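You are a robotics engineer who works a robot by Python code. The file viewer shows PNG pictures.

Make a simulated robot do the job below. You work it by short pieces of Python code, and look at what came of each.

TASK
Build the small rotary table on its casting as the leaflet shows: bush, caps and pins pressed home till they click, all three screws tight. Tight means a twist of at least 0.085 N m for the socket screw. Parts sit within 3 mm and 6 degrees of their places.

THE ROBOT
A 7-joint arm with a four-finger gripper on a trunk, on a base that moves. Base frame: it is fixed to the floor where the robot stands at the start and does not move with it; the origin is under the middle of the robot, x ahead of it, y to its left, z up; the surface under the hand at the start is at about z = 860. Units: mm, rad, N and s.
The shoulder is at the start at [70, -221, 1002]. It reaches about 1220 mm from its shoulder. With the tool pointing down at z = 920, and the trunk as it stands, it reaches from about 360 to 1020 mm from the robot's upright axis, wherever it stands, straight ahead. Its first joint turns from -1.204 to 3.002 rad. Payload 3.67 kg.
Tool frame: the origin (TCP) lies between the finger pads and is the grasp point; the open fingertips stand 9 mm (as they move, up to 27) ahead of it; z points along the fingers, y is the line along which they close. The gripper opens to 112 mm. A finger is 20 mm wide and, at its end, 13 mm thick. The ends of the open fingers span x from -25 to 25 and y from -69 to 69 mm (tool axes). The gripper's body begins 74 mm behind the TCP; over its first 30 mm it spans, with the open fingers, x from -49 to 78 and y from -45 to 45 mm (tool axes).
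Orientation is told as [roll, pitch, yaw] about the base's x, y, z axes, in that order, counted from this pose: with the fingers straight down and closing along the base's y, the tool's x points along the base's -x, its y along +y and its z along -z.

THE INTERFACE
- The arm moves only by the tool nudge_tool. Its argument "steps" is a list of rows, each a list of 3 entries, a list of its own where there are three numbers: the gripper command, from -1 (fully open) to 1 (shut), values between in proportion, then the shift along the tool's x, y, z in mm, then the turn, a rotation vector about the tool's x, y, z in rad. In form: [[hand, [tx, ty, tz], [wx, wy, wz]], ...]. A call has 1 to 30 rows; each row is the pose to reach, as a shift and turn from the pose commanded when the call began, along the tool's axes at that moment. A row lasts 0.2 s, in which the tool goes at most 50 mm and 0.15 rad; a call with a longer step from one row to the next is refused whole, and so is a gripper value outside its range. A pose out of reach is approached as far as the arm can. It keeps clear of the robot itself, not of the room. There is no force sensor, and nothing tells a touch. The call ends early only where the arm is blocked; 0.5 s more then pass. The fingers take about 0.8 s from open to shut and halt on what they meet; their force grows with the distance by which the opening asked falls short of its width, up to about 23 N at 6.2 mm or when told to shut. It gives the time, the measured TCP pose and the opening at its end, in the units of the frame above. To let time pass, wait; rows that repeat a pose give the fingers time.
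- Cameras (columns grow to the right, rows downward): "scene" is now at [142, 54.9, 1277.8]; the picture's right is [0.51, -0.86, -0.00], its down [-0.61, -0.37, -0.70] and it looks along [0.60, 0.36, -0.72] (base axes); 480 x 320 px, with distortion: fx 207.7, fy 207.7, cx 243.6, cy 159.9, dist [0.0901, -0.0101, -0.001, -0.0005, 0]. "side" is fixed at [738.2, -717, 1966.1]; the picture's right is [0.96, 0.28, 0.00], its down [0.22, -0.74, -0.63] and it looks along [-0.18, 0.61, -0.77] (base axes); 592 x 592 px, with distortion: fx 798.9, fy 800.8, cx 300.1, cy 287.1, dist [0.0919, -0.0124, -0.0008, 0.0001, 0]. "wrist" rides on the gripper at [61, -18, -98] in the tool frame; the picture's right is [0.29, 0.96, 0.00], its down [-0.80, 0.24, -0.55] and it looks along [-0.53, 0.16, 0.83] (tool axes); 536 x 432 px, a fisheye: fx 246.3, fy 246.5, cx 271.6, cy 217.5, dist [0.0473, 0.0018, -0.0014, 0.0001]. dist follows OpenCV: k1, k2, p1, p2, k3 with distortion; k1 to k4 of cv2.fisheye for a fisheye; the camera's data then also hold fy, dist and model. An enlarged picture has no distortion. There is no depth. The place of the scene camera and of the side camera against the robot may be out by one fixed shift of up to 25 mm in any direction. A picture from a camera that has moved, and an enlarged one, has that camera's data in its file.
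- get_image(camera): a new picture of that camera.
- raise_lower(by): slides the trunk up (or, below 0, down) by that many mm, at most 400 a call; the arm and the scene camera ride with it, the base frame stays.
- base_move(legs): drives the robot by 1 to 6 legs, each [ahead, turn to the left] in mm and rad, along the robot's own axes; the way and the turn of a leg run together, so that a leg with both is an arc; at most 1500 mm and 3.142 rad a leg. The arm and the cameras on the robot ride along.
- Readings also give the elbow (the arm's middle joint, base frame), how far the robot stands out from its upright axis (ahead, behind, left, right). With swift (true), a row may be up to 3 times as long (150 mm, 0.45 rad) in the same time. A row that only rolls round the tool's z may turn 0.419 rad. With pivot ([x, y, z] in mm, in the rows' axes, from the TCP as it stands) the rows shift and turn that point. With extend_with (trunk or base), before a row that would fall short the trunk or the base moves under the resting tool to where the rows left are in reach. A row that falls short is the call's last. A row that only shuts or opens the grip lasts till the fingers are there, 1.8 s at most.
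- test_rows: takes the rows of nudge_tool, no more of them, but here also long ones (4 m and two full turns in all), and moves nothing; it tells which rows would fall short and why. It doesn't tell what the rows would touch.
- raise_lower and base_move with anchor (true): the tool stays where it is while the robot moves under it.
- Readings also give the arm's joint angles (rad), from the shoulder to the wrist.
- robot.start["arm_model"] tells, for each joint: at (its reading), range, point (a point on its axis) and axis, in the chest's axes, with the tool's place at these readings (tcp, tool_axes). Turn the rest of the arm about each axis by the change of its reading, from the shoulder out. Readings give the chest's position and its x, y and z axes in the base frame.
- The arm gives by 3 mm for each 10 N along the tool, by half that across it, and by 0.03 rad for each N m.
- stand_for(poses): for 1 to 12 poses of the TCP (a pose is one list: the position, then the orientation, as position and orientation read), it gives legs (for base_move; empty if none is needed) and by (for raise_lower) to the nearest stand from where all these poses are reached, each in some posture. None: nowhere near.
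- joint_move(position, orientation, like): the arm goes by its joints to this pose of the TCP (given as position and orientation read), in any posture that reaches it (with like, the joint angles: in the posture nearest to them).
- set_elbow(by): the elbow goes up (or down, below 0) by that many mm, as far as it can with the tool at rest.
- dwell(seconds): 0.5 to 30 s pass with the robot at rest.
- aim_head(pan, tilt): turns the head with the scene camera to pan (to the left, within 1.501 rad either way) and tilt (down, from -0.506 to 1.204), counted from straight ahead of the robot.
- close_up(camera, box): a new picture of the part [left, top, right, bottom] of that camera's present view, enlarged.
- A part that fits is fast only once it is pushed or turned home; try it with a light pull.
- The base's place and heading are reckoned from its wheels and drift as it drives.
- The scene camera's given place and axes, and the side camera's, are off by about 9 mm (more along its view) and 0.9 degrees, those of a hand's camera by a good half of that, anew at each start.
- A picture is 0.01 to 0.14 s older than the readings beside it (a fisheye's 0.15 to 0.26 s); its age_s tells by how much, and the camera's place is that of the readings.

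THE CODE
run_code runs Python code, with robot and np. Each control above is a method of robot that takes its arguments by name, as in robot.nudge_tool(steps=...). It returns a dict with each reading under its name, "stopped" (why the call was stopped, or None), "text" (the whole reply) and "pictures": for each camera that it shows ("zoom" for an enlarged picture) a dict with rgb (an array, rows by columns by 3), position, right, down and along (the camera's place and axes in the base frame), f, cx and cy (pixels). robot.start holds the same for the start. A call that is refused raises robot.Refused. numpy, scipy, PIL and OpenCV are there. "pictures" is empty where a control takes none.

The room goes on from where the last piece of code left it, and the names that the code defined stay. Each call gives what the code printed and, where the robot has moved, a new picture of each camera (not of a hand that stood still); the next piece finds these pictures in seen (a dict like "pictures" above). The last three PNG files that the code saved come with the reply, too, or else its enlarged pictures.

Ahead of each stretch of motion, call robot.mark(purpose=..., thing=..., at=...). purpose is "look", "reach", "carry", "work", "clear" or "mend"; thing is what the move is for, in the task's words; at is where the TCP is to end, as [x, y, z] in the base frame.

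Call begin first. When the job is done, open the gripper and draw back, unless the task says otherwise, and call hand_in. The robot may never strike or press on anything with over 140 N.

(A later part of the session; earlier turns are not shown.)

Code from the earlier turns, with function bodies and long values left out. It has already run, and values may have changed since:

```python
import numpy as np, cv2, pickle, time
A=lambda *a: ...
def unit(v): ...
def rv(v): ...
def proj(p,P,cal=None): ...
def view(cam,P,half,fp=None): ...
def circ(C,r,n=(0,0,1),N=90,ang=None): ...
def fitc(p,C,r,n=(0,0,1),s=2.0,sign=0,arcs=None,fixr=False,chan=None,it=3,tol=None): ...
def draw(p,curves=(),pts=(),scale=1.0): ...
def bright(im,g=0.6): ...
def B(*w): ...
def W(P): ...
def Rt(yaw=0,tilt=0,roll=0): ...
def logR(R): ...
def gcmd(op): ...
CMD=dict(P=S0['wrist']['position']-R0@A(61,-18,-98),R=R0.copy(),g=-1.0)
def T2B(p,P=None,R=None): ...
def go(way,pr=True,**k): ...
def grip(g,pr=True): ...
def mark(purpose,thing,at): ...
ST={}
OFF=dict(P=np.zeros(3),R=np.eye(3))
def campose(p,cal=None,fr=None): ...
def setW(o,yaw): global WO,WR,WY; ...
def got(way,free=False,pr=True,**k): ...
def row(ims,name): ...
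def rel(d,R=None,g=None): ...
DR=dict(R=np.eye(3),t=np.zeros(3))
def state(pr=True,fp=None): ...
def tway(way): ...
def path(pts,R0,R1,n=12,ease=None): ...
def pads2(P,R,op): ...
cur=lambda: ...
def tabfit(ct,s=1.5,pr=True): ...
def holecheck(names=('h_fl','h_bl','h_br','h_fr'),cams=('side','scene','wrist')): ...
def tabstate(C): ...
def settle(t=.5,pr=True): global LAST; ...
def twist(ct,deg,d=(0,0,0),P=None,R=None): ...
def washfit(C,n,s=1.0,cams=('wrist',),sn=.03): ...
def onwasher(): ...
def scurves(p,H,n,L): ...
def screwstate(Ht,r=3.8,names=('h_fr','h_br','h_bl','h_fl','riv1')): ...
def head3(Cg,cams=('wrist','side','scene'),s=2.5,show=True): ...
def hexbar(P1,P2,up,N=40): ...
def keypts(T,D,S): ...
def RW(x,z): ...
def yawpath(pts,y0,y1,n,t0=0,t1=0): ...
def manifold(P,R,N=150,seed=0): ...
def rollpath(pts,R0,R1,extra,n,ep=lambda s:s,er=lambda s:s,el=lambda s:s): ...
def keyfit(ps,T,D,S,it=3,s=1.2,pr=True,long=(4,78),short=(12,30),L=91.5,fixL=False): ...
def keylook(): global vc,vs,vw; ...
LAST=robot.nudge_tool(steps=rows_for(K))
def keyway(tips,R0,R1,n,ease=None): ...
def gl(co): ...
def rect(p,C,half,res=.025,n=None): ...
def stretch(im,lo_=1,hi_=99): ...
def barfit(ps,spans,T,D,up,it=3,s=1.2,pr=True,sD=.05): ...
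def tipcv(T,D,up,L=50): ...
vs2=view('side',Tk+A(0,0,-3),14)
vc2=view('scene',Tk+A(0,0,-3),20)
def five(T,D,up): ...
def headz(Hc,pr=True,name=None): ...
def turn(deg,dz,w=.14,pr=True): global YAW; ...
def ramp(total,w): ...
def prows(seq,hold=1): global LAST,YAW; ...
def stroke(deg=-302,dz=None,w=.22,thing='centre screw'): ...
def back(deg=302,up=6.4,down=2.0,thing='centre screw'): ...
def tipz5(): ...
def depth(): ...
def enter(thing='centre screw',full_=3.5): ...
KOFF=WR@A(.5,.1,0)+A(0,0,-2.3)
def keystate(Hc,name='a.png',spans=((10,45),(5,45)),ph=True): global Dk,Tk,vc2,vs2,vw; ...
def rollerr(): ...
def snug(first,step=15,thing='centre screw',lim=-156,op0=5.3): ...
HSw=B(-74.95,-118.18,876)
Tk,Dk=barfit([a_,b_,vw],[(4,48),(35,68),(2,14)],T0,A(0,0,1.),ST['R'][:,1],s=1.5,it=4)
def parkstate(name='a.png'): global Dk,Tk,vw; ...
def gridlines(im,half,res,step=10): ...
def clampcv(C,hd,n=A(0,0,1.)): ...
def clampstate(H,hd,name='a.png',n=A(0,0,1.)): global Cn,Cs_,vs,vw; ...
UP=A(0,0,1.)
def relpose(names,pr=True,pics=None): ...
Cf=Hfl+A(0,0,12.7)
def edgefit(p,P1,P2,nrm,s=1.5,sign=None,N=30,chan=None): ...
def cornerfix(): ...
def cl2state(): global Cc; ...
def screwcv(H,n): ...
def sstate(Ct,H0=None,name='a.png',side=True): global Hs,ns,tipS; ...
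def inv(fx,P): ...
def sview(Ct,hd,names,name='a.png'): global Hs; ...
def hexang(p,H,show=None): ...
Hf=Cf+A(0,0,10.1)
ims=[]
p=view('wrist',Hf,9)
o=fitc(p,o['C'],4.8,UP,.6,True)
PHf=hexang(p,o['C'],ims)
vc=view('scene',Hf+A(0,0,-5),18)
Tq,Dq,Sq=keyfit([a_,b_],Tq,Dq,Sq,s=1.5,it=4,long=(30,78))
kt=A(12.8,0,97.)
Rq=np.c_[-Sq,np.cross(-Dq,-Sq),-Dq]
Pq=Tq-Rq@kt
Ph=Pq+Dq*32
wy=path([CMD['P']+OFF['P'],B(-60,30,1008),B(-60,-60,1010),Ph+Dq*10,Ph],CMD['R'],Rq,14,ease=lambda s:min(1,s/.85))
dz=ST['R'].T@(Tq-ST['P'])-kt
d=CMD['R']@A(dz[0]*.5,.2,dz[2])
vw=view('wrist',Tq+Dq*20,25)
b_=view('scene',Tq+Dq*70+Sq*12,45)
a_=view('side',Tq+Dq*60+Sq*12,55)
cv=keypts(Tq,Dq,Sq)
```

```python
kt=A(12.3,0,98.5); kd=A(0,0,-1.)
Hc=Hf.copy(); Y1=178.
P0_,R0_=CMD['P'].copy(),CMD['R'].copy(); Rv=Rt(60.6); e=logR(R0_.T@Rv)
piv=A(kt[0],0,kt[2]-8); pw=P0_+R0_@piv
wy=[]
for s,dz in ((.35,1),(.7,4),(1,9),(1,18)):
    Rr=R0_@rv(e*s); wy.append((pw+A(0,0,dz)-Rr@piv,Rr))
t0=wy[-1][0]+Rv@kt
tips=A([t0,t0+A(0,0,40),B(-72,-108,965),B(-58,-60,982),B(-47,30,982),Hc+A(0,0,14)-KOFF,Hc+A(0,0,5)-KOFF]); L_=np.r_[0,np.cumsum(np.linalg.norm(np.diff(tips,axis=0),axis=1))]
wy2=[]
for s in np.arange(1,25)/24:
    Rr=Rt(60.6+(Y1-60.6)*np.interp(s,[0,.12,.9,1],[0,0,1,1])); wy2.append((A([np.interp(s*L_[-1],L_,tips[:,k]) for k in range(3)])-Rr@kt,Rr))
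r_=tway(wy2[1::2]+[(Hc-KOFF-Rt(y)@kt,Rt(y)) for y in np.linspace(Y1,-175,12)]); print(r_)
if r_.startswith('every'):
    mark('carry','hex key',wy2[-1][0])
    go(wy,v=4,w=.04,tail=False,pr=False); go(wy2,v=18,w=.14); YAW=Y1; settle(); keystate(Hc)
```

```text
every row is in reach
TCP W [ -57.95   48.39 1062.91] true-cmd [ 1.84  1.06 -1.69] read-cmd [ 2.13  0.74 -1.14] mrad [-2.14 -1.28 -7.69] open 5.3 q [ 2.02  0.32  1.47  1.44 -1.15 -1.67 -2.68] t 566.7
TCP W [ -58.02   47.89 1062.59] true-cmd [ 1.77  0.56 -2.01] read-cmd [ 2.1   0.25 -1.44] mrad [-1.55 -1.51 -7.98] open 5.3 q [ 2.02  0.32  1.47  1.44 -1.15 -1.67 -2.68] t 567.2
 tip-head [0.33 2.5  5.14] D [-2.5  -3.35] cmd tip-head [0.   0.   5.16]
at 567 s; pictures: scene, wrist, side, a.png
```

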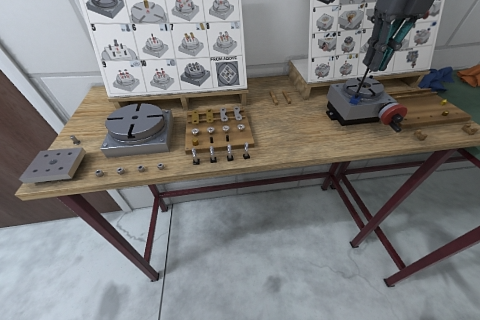

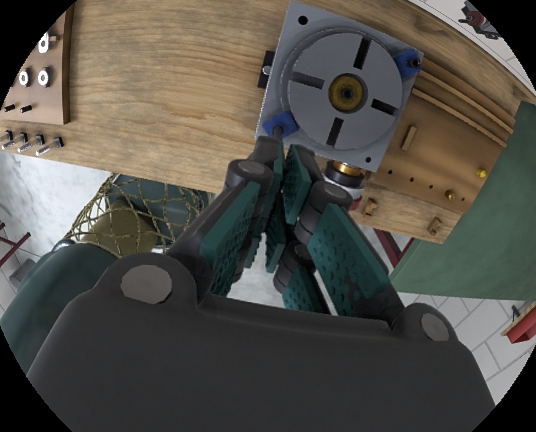

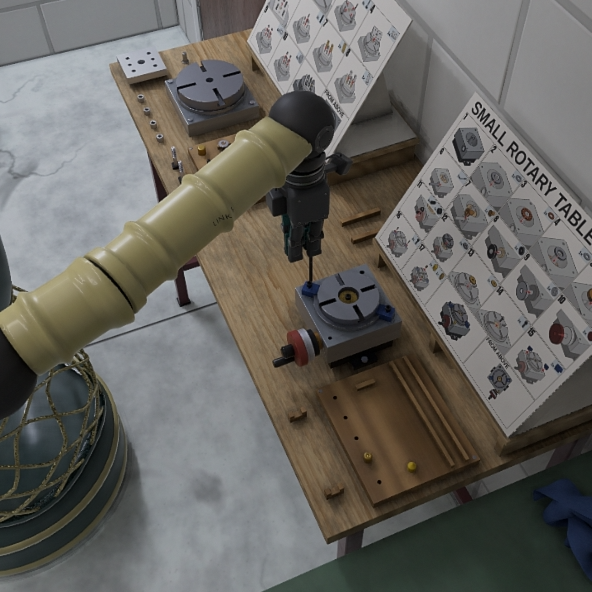

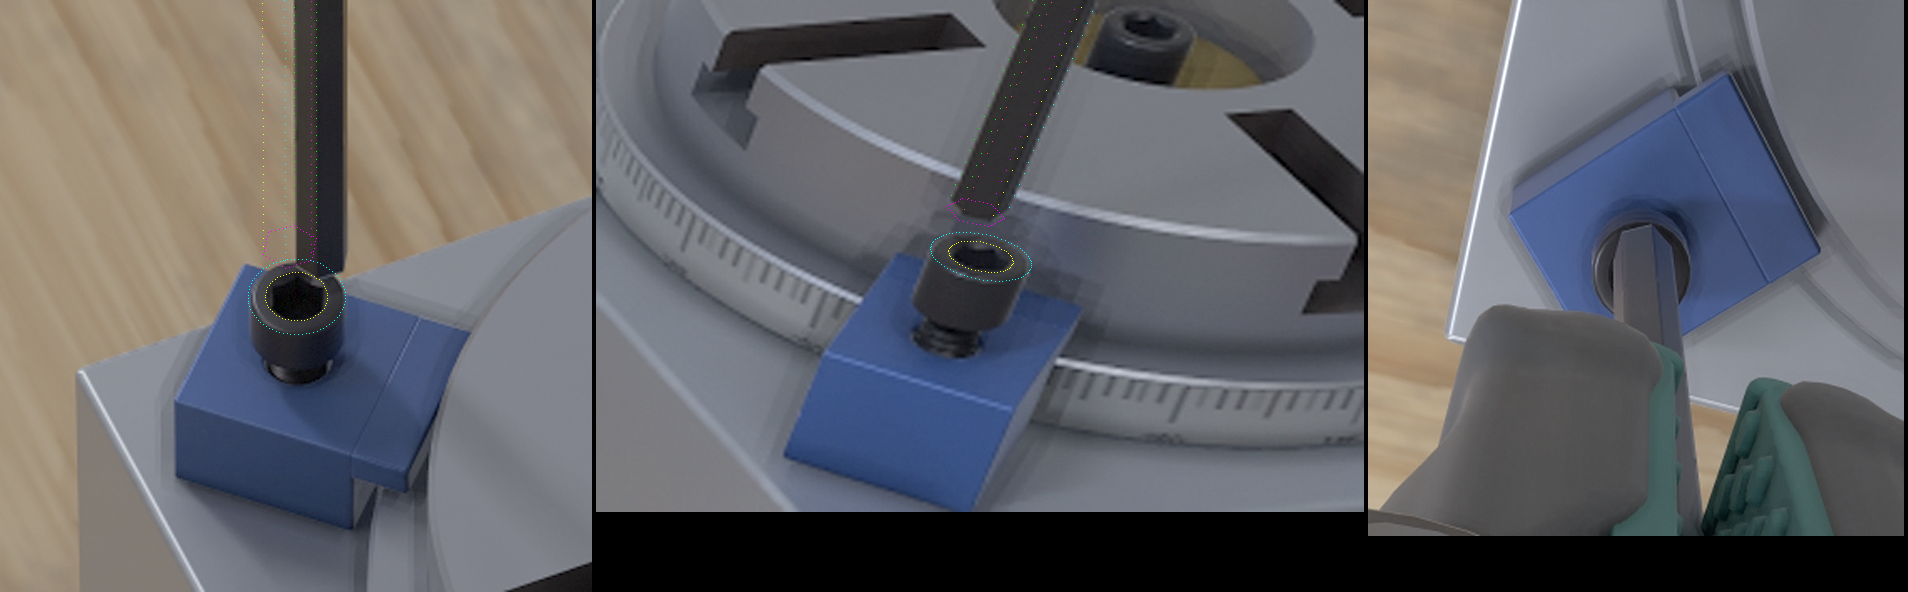

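```python
def darkbar(ps,T,D,spans):
    A_=[];b=[]
    for p,(a0,a1) in zip(ps,spans):
        g=p['rgb'].astype(np.float32).mean(2); c=campose(p)[1]; n=unit(np.cross(T+D*20-c,D)); ds=np.arange(-9,9.01,.1)
        prof=np.median([cv2.remap(g,*(proj(p,T+D*h+ds[:,None]*n).T.astype(np.float32)[:,None]),cv2.INTER_LINEAR,borderMode=cv2.BORDER_REPLICATE)[0] for h in np.linspace(a0,a1,25)],0)
        k=np.r_[np.ones(12),np.zeros(5),-np.ones(47)*24/47,np.zeros(5),np.ones(12)]; sc=np.convolve(np.log(prof+10),k,'valid')
        A_.append(n[:2]); b.append(ds[40+np.argmax(sc)])
    return T+np.r_[np.linalg.solve(A(A_),A(b)),0]
def keystate(Hc,name='a.png',spans=((10,42),(5,42)),ph=True):
    global Tk,Dk,vs2,vc2,vw
    Tn=T2B(kt,CMD['P']+KOFF,CMD['R']); Tn[2]=.5*Tn[2]+.5*T2B(kt,ST['P'],ST['R'])[2]
    a_=view('side',Tn+A(0,0,17),34); b_=view('scene',Tn+A(0,0,17),42)
    T0=darkbar([a_,b_],Tn,-CMD['R'][:,2],((10,30),(5,30)))
    Tk,Dk=barfit([a_,b_],spans,T0,-CMD['R'][:,2],CMD['R'][:,1],s=.9,it=3,pr=False)
    print(' tip-head',(Tk-Hc)@WR,'D',(Dk@WR*1000)[:2],'cmd tip-head',(Tn-Hc)@WR)
    if ph:
        cv=tipcv(Tk,Dk,ST['R'][:,1])+[circ(Hc,5,UP,80),circ(Hc,3.2,UP,60)]
        vs2=view('side',Hc,12); vc2=view('scene',Hc,18); vw=view('wrist',Hc,14)
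        row([draw(dict(vs2,rgb=bright(vs2['rgb'],.6)),cv),draw(dict(vc2,rgb=bright(vc2['rgb'],.7)),cv,scale=1.6),bright(vw['rgb'],.7)],name)
keystate(Hc); print(headz(Hc), tipz5())
```

```text
tip-head [2.95 0.35 5.15] D [-4.13 -1.61] cmd tip-head [0.   0.   5.16]
 head z side/scene [958.15 958.3 ]
[np.float64(958.1500000000001), np.float64(958.3000000000001)] 962.8552469689536
at 567 s; pictures: a.png
```

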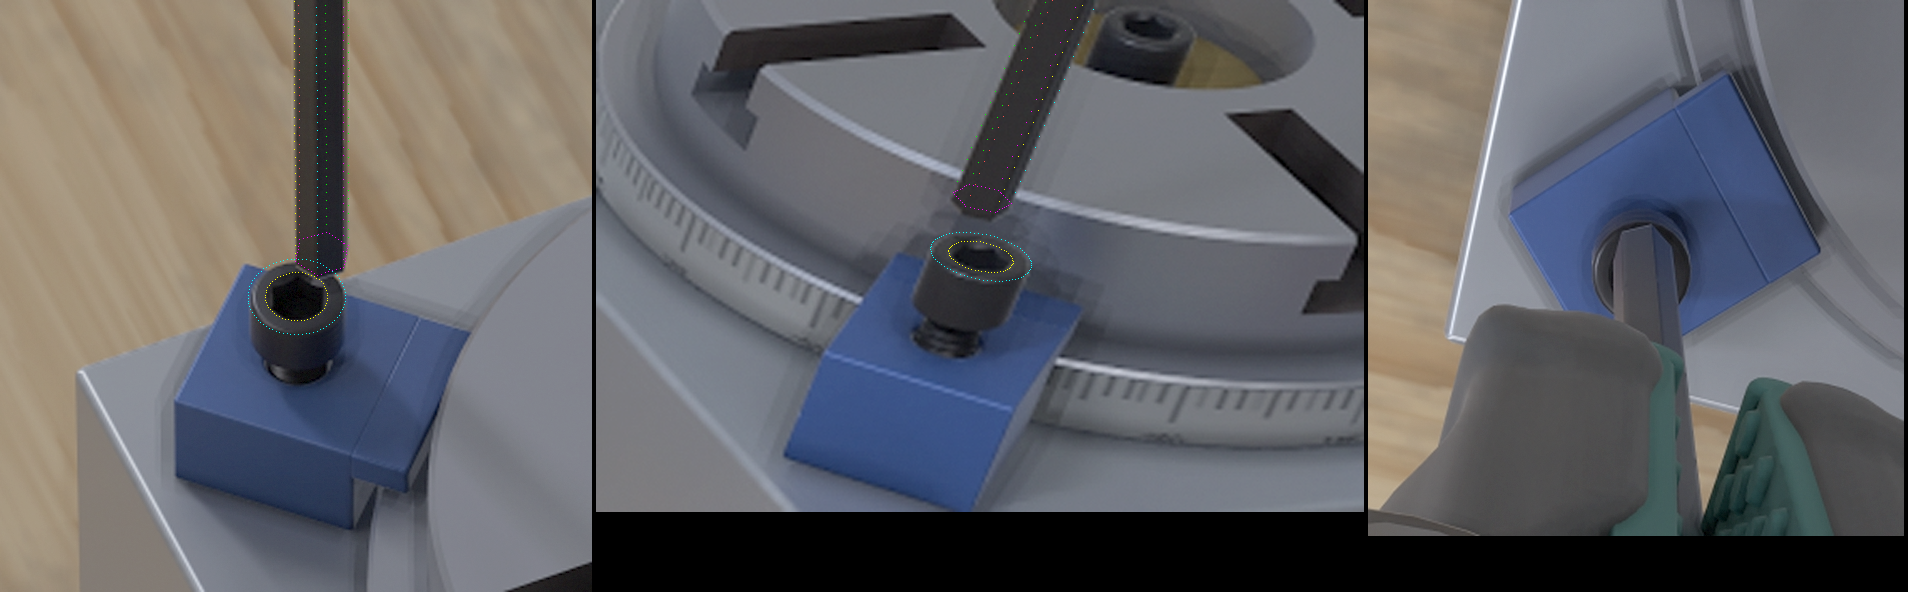

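```python
fx=relpose(['h_bl','h_fr','cs']); Tt=Tk-A(0,0,.7)
k_=ST['R'].T@(inv(fx,Tt)-ST['P']); print('kt',k_, 'dir',ST['R'].T@Dk*1000)
kt=A(k_[0],k_[1]*.5,99.2); print(kt)
d=Hc+A(0,0,1.2)-Tt; d[:2]*=.8; print(d@WR)
mark('work','clamp screw',CMD['P']+d)
go([(CMD['P']+d*A(1,1,.5),CMD['R']),(CMD['P']+d,CMD['R'])],v=1.5); settle(); keystate(Hc); print(depth())
```

```text
h_bl [ 0.16 -0.77  0.  ] 4.18 0.013
   h_fr [-0.23 -0.78  0.  ] 3.17 0.015
   cs [-0.02 -0.66  0.  ] 4.85 0.029
   corr [-0.11  0.08 -0.21] [2.43 0.04 2.05] res 0.3
kt [13.94  0.27 99.11] dir [  -2.49    3.28 -999.99]
[13.94  0.13 99.2 ]
[-2.36 -0.28 -3.25]
TCP W [ -61.     47.2  1058.58] true-cmd [ 1.16  0.15 -2.77] read-cmd [ 0.65  0.31 -2.49] mrad [-2.52 -0.33 -8.41] open 5.3 q [ 2.02  0.33  1.46  1.45 -1.15 -1.66 -2.67] t 568.3
TCP W [ -61.14   47.33 1058.77] true-cmd [ 1.02  0.28 -2.58] read-cmd [ 0.57  0.37 -2.29] mrad [-2.37 -0.44 -8.18] open 5.3 q [ 2.02  0.33  1.46  1.45 -1.15 -1.66 -2.67] t 568.8
 tip-head [0.05 0.45 0.91] D [-4.48  0.02] cmd tip-head [-0.73 -0.47  0.91]
-0.8240195895731404
at 569 s; pictures: scene, wrist, side, a.png
```

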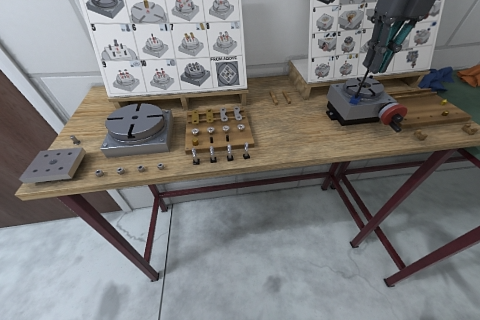

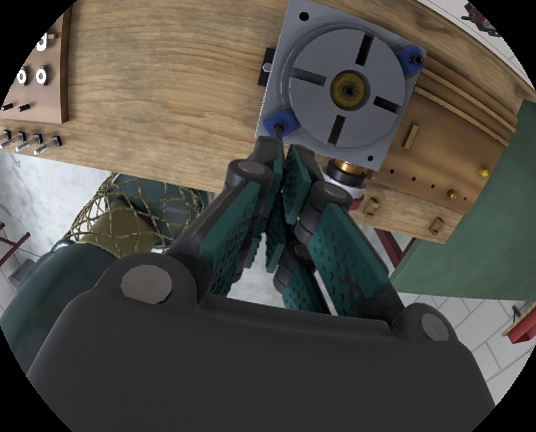

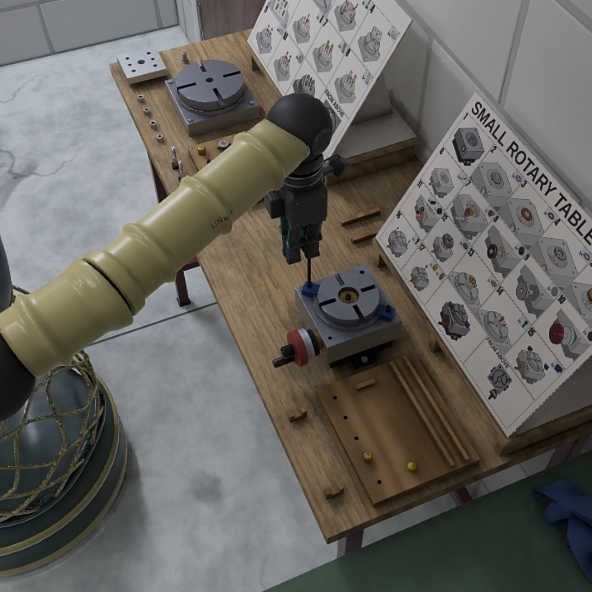

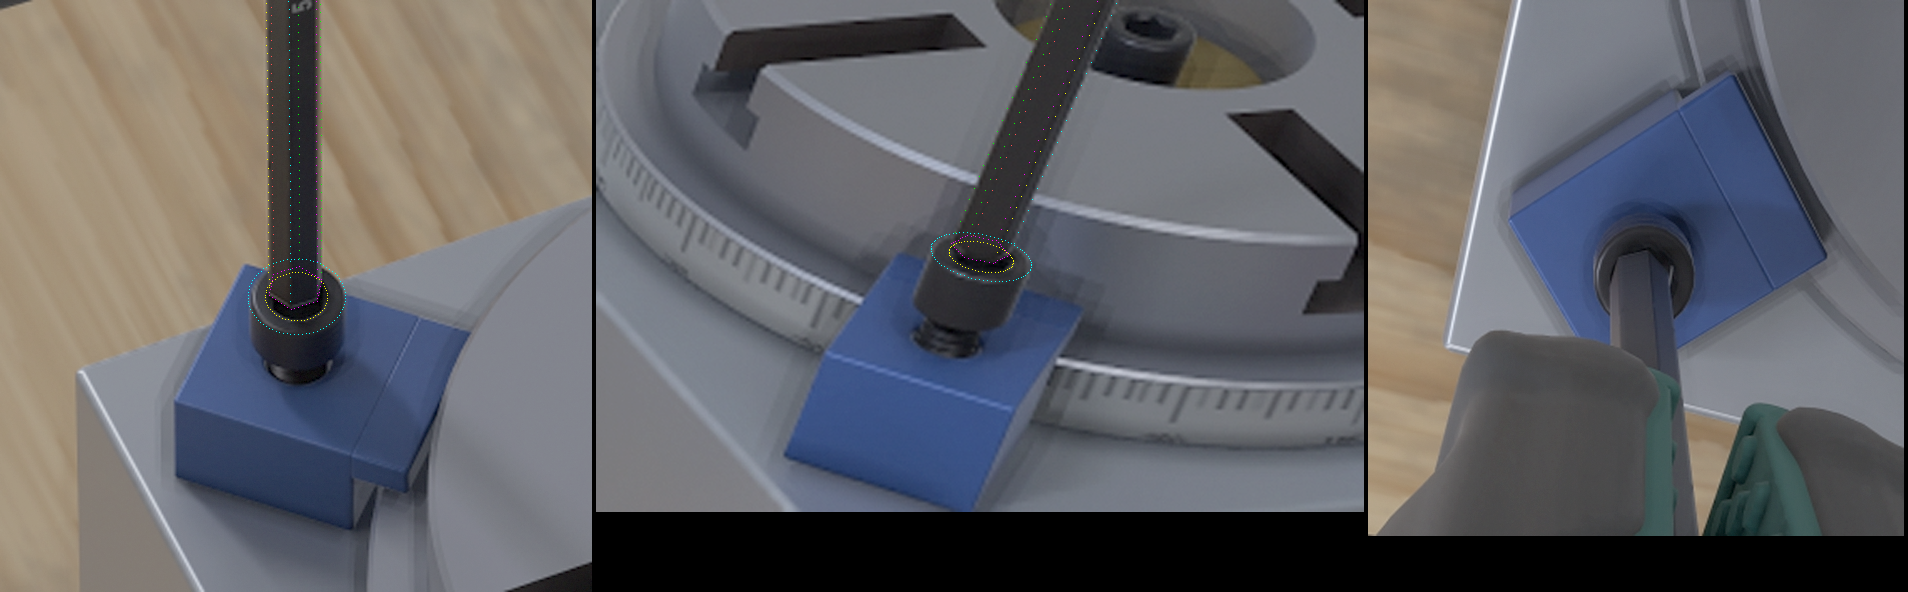

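```python
TH='clamp screw'; HZ=958.8; TOT=0
def cycle(deg,last=False):
    global Hc,HZ,TOT
    stroke(deg,thing=TH); TOT-=deg; HZ+=deg/360; Hc=Hc.copy(); Hc[2]=B(0,0,HZ)[2]; z=headz(Hc,pr=False); print(' total',TOT,'expected',round(HZ,2),'seen',np.round(A(z)+.65,2))
    if LAST['opening']>5.7: return False
    back(147-YAW,thing=TH); settle(pr=False); return enter(TH)
ok=enter(TH)
if ok: ok=cycle(-333)
keystate(Hc); print(ok,depth())
```

```text
tip-head [0.05 0.46 0.91] D [-4.49 -0.03] cmd tip-head [-0.73 -0.47  0.91]
 hover 0.83 [0.05 0.46]
 tip-head [-0.27 -0.15 -1.14] D [-4.47 -2.52] cmd tip-head [-0.73 -0.47 -1.14]
 depth 1.06
 stroke: open 5.3 q7 2.522 yaw -155.0
 total 333 expected 957.88 seen [958.08 957.98]
 tip-head [-0.47  0.29  1.04] D [-2.28  0.41] cmd tip-head [-0.73 -0.47  1.04]
 hover 0.98 [-0.47  0.29]
 tip-head [-0.11  0.44 -0.81] D [-5.15 -1.61] cmd tip-head [-0.73 -0.47 -0.81]
 depth 0.59
not in
 tip-head [-0.12  0.42 -0.81] D [-4.67 -0.36] cmd tip-head [-0.73 -0.47 -0.81]
 tip-head [-0.11  0.44 -0.81] D [-5.04 -1.25] cmd tip-head [-0.73 -0.47 -0.81]
False 0.596889542841609
at 585 s; pictures: scene, wrist, side, a.png
```

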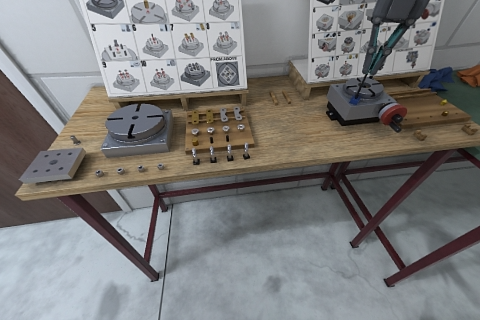

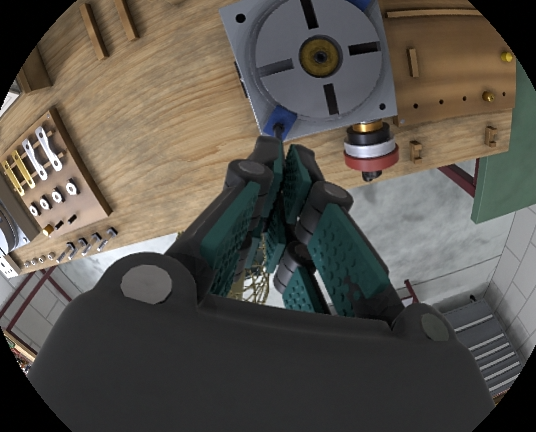

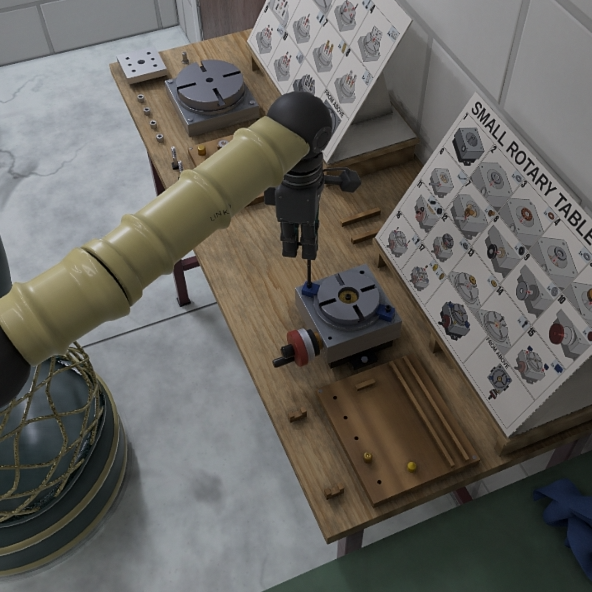

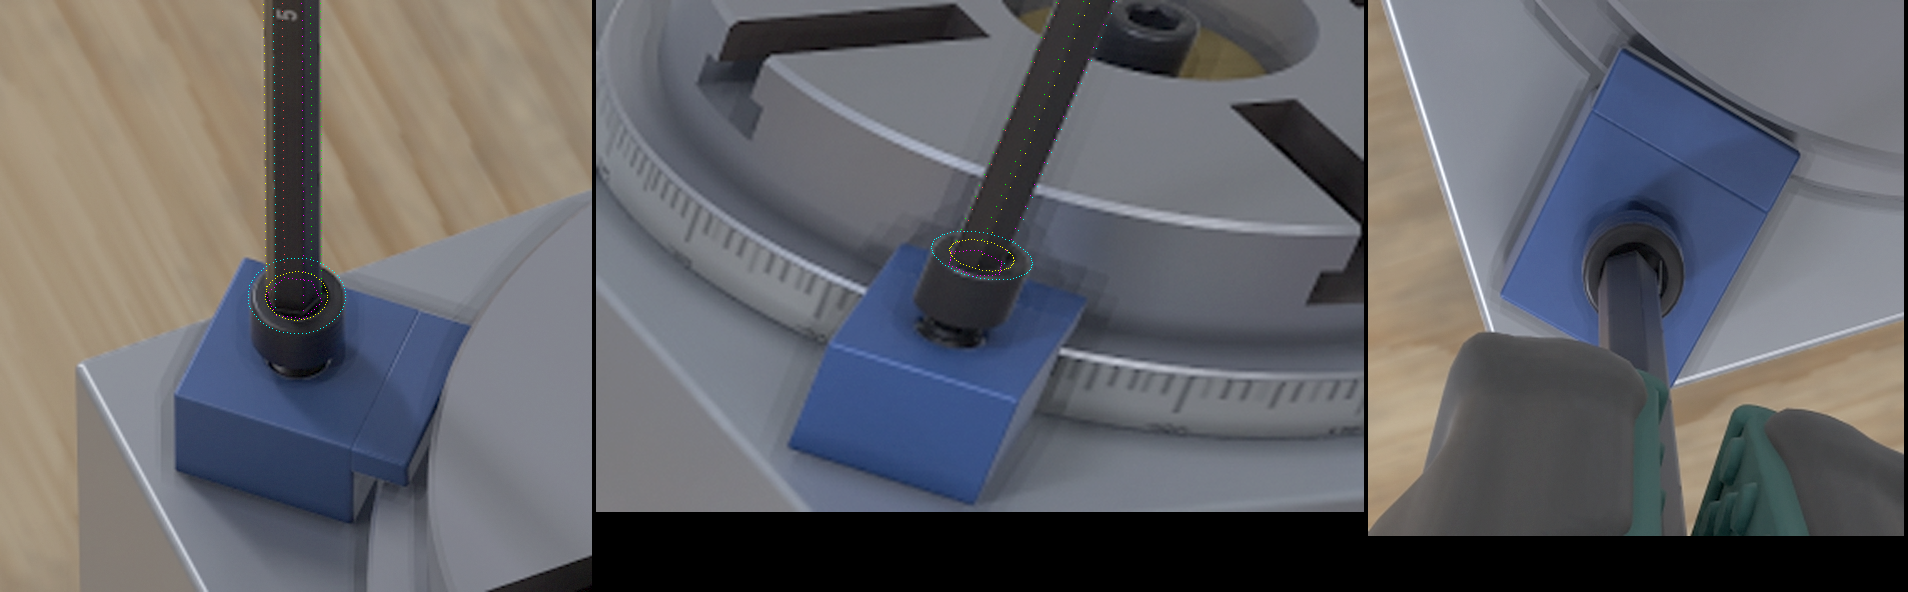

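```python
def nudgein():
    e=((Tk-Hc)@WR)[:2]; c=-e*.6
    go([rel([*c,-.3]),rel([*c,-1.0])],v=.5,pr=False); settle(pr=False); keystate(Hc,ph=False); d=depth(); print(' depth',round(d,2))
    if d>1.4: go([rel([*(-c/2),-1.1])],v=1,pr=False); state(False); return True
    keystate(Hc); return False
ok=nudgein(); keystate(Hc); print(ok,depth())
```

```text
tip-head [ 0.07 -0.38 -1.72] D [-4.96  3.97] cmd tip-head [-0.66 -0.73 -1.72]
 depth 1.46
 tip-head [ 0.08 -0.32 -1.89] D [-4.88  8.65] cmd tip-head [-0.69 -0.6  -1.89]
True 1.5854114743916625
at 587 s; pictures: scene, wrist, side, a.png
```

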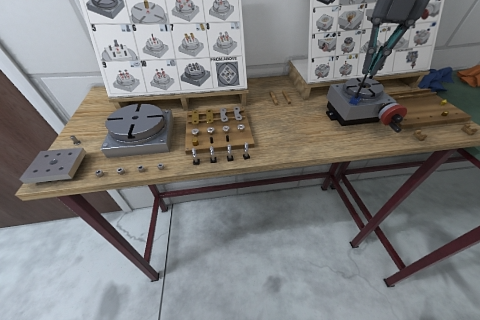

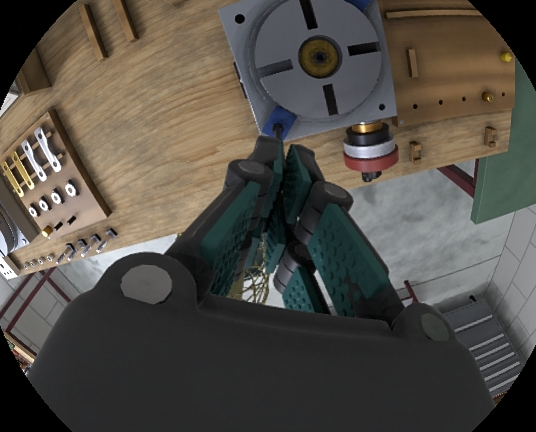

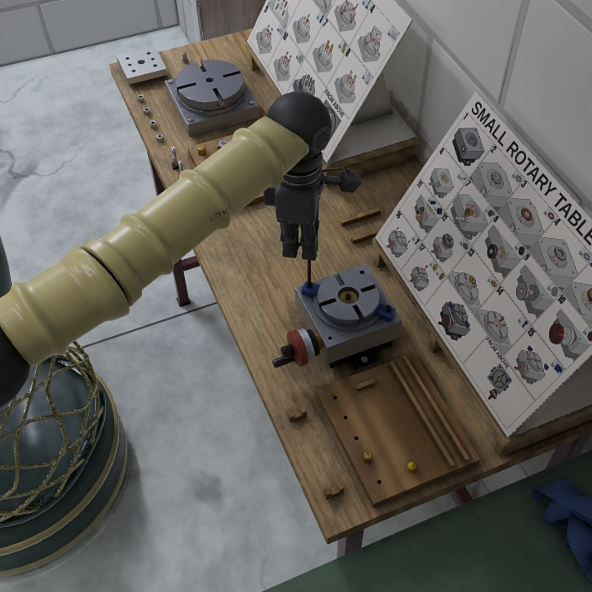

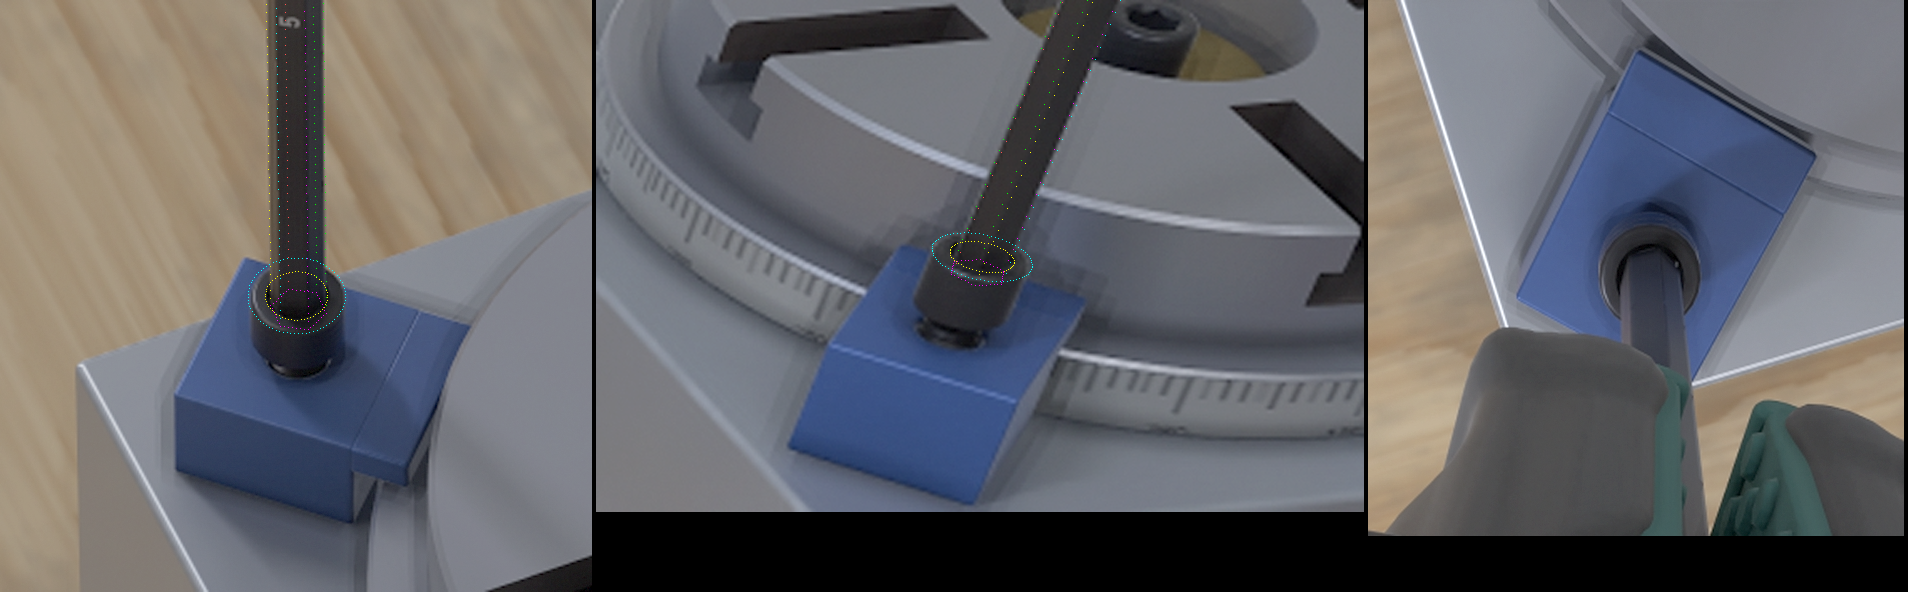

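```python
def rz(): return (DR['R']@A(LAST['position'])+DR['t']-CMD['P'])[2]
print(rz()); mark('work',TH,twist(kt,-302,(0,0,-.8))[0])
prows([('r',-30,.12,-.08)]); settle(); keystate(Hc); print(depth(),tipz5()-W(Hc)[2],rz(),rollerr())
```

```text
-1.6577538361052575
TCP W [ -54.12   59.33 1056.74] true-cmd [0.28 0.55 0.7 ] read-cmd [ 1.48  0.17 -1.28] mrad [ 0.59  1.18 -0.97] open 5.3 q [ 2.1   0.29  1.35  1.44 -1.06 -1.58 -1.64] t 589.2
 tip-head [ 0.04 -0.37 -1.84] D [-3.12 12.7 ] cmd tip-head [-0.69 -0.6  -1.84]
1.5356040246467728 -1.228656499605222 -1.2777538361053757 -1.0284767981324263
at 589 s; pictures: scene, wrist, side, a.png
```

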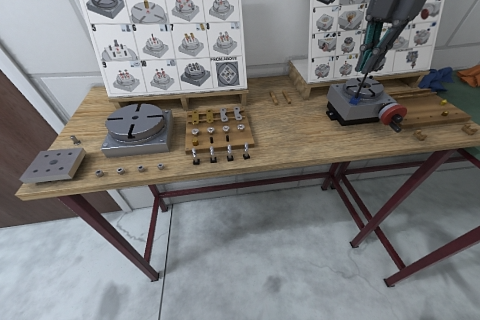

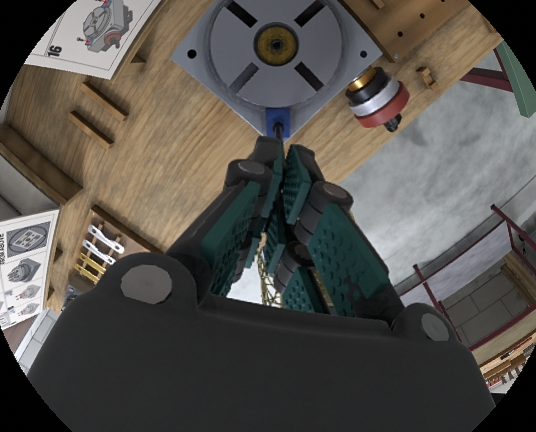

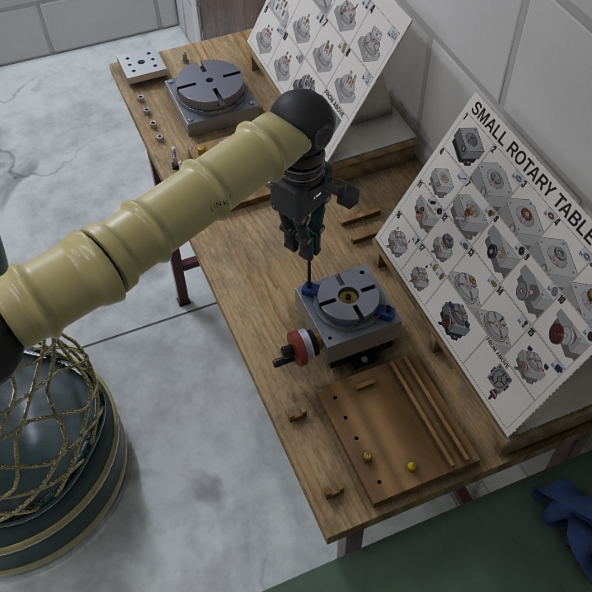

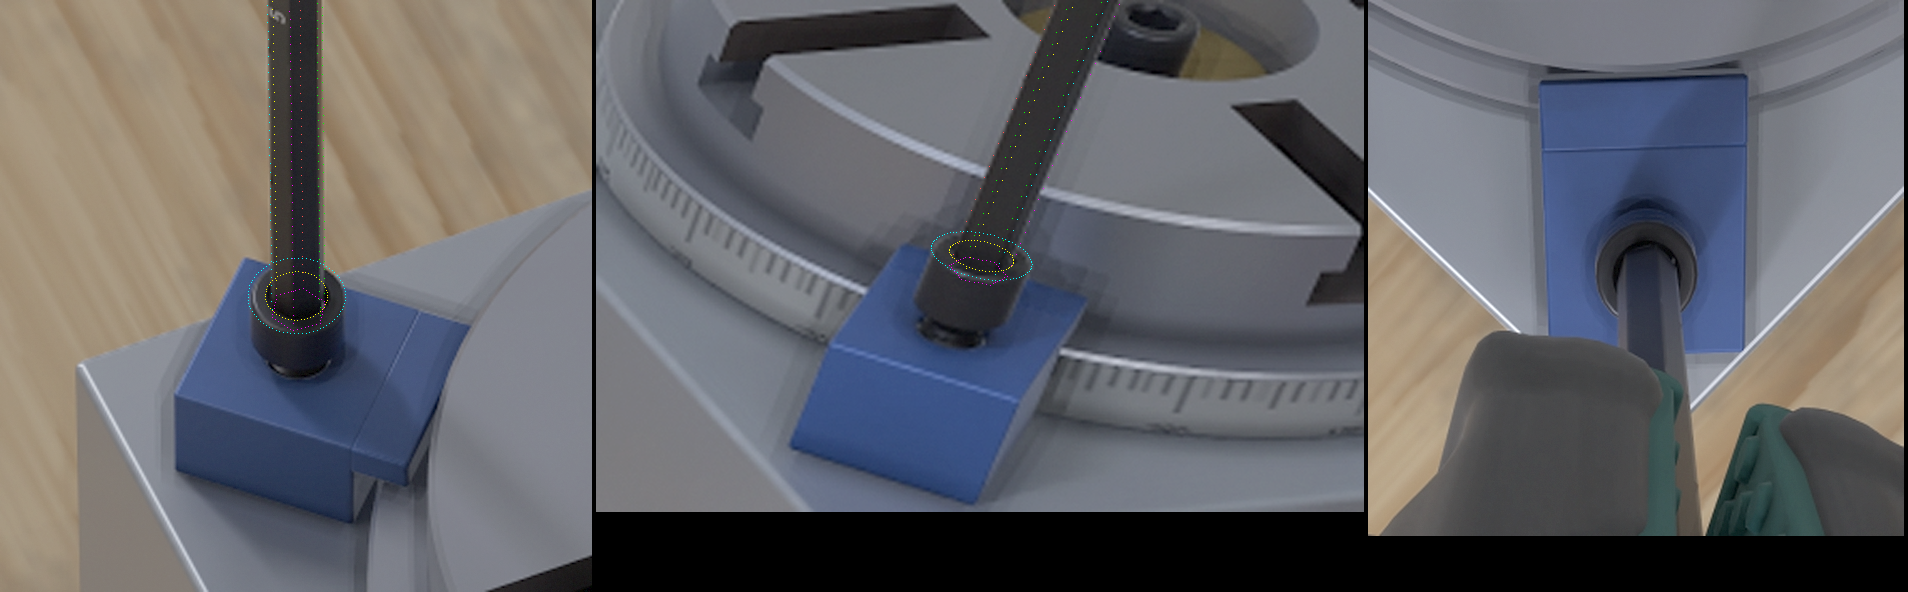

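```python
vw=view('wrist',Hc,7); vs=view('side',Hc,7); vc=view('scene',Hc,9)
def st2(im,hi=60):
    g=cv2.GaussianBlur(im,(0,0),1.2).astype(float); a_,b_=np.percentile(g[150:400,150:400],[.5,hi+35]); return (np.clip((g-a_)/(b_-a_),0,1)**.6*255).astype(np.uint8)
row([st2(vw['rgb']),st2(vs['rgb']),st2(vc['rgb'])],'a.png'); print(headz(Hc))
```

```text
head z side/scene [957.38 957.28]
[np.float64(957.375), np.float64(957.275)]
at 589 s; pictures: a.png
```

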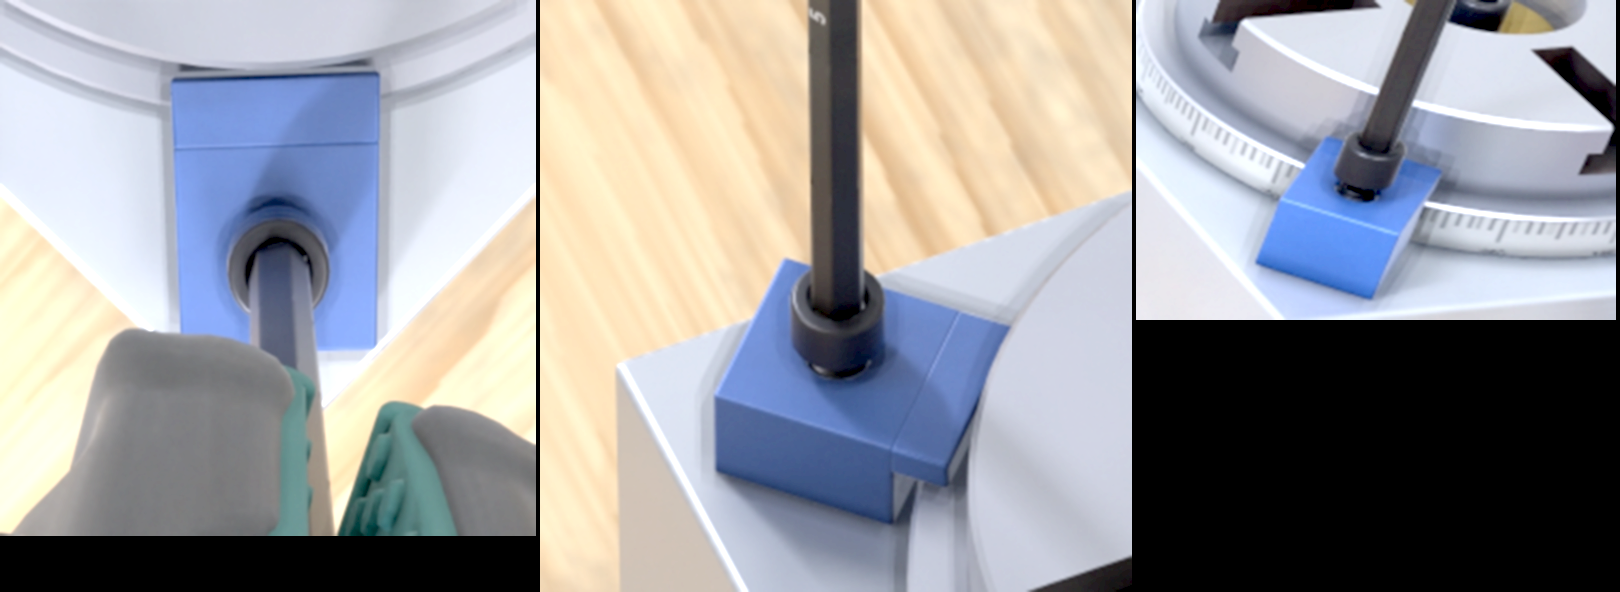

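```python
def crop(p,C,r=60,k=6,g=.5):
    u,v=proj(p,C).round().astype(int); im=p['rgb'][v-r:v+r,u-r:u+r].astype(np.float32)
    im=cv2.resize(im,None,fx=k,fy=k,interpolation=cv2.INTER_CUBIC); a_,b_=np.percentile(im,[.3,60]); return (np.clip((im-a_)/(b_-a_),0,1)**g*255).astype(np.uint8)
row([crop(vw,Hc+WR@A(0,-1,0)),crop(vs,Hc)],'a.png')
```

```text
at 589 s; pictures: a.png
```

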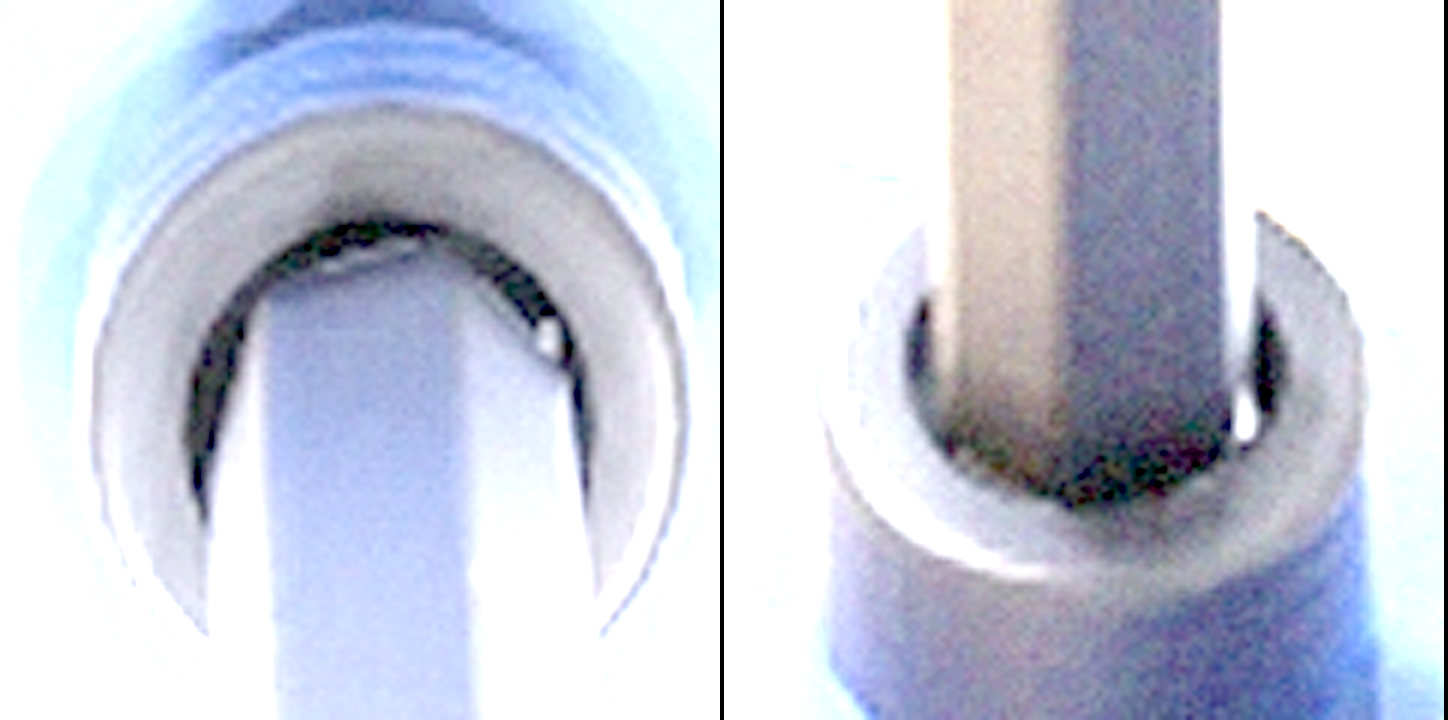

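```python
stroke(-272,thing=TH); settle(); TOT+=302; HZ-=302/360; Hc[2]=B(0,0,HZ)[2]; z=headz(Hc,pr=False); print(' total',TOT,'expected',round(HZ,2),'seen',np.round(A(z)+.65,2))
keystate(Hc); print(depth(),tipz5(),rz(),rollerr())
```

```text
stroke: open 5.3 q7 2.534 yaw -155.0
TCP W [ -61.14   40.94 1055.01] true-cmd [-0.26  0.41 -0.27] read-cmd [ 1.22 -0.03 -0.72] mrad [ 2.04 -1.33 -9.53] open 5.3 q [ 2.59 -0.08  0.47  1.44 -0.19 -1.18  2.54] t 595.0
 total 635 expected 957.04 seen [957.34 957.19]
 tip-head [ 0.09 -0.14 -2.23] D [-5.22 -6.23] cmd tip-head [-0.69 -0.6  -2.23]
1.7552124909592521 955.7461206279157 -0.7221982805497191 7.676951209569477
at 595 s; pictures: scene, wrist, side, a.png
```

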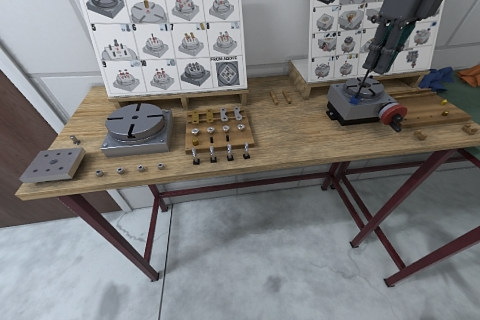

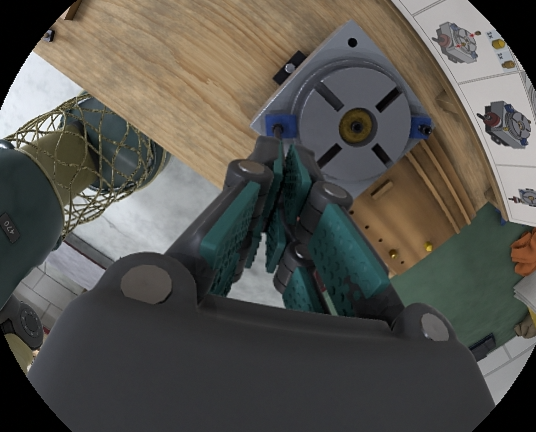

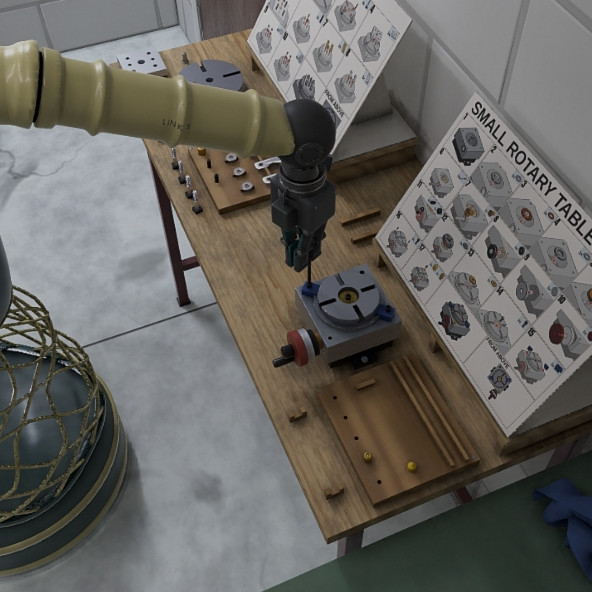

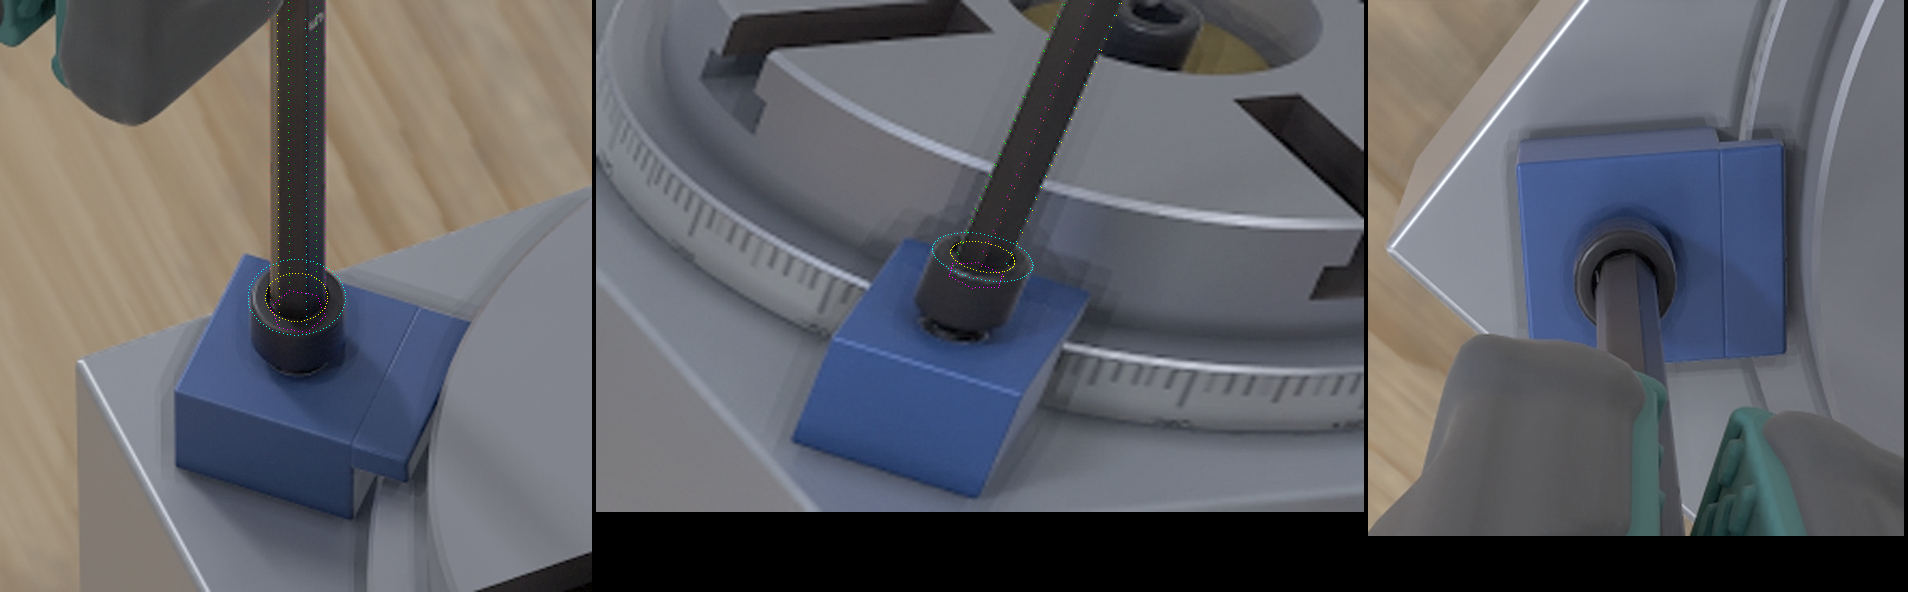

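```python
HZ=957.15; Hc[2]=B(0,0,HZ)[2]
mark('work',TH,twist(kt,302,(0,0,7))[0]); prows([('z',8.4,3),('z',0,1),('r',302,.38)]); settle(); keystate(Hc)
ims=[]; vs=view('side',Hc,7); print('socket',hexang(vs,Hc,ims),'key',YAW%60,'tip5',tipz5(),W(Tk)[2])
row([stretch(rect(vs,Hc,8),1,60)]+ims,'b.png')
```

```text
TCP W [ -59.75   54.78 1059.95] true-cmd [ 0.06  0.78 -3.73] read-cmd [ 1.42  0.39 -2.02] mrad [ 0.66 -0.35 -7.71] open 5.3 q [ 2.06  0.31  1.42  1.45 -1.12 -1.64 -2.14] t 600.1
 tip-head [-0.6   0.68  4.32] D [-5.19 -1.19] cmd tip-head [-0.69 -0.6   4.32]
socket 47.0 key 27.0 tip5 961.7343071774881 961.4652517107428
at 600 s; pictures: scene, wrist, side, a.png, b.png
```

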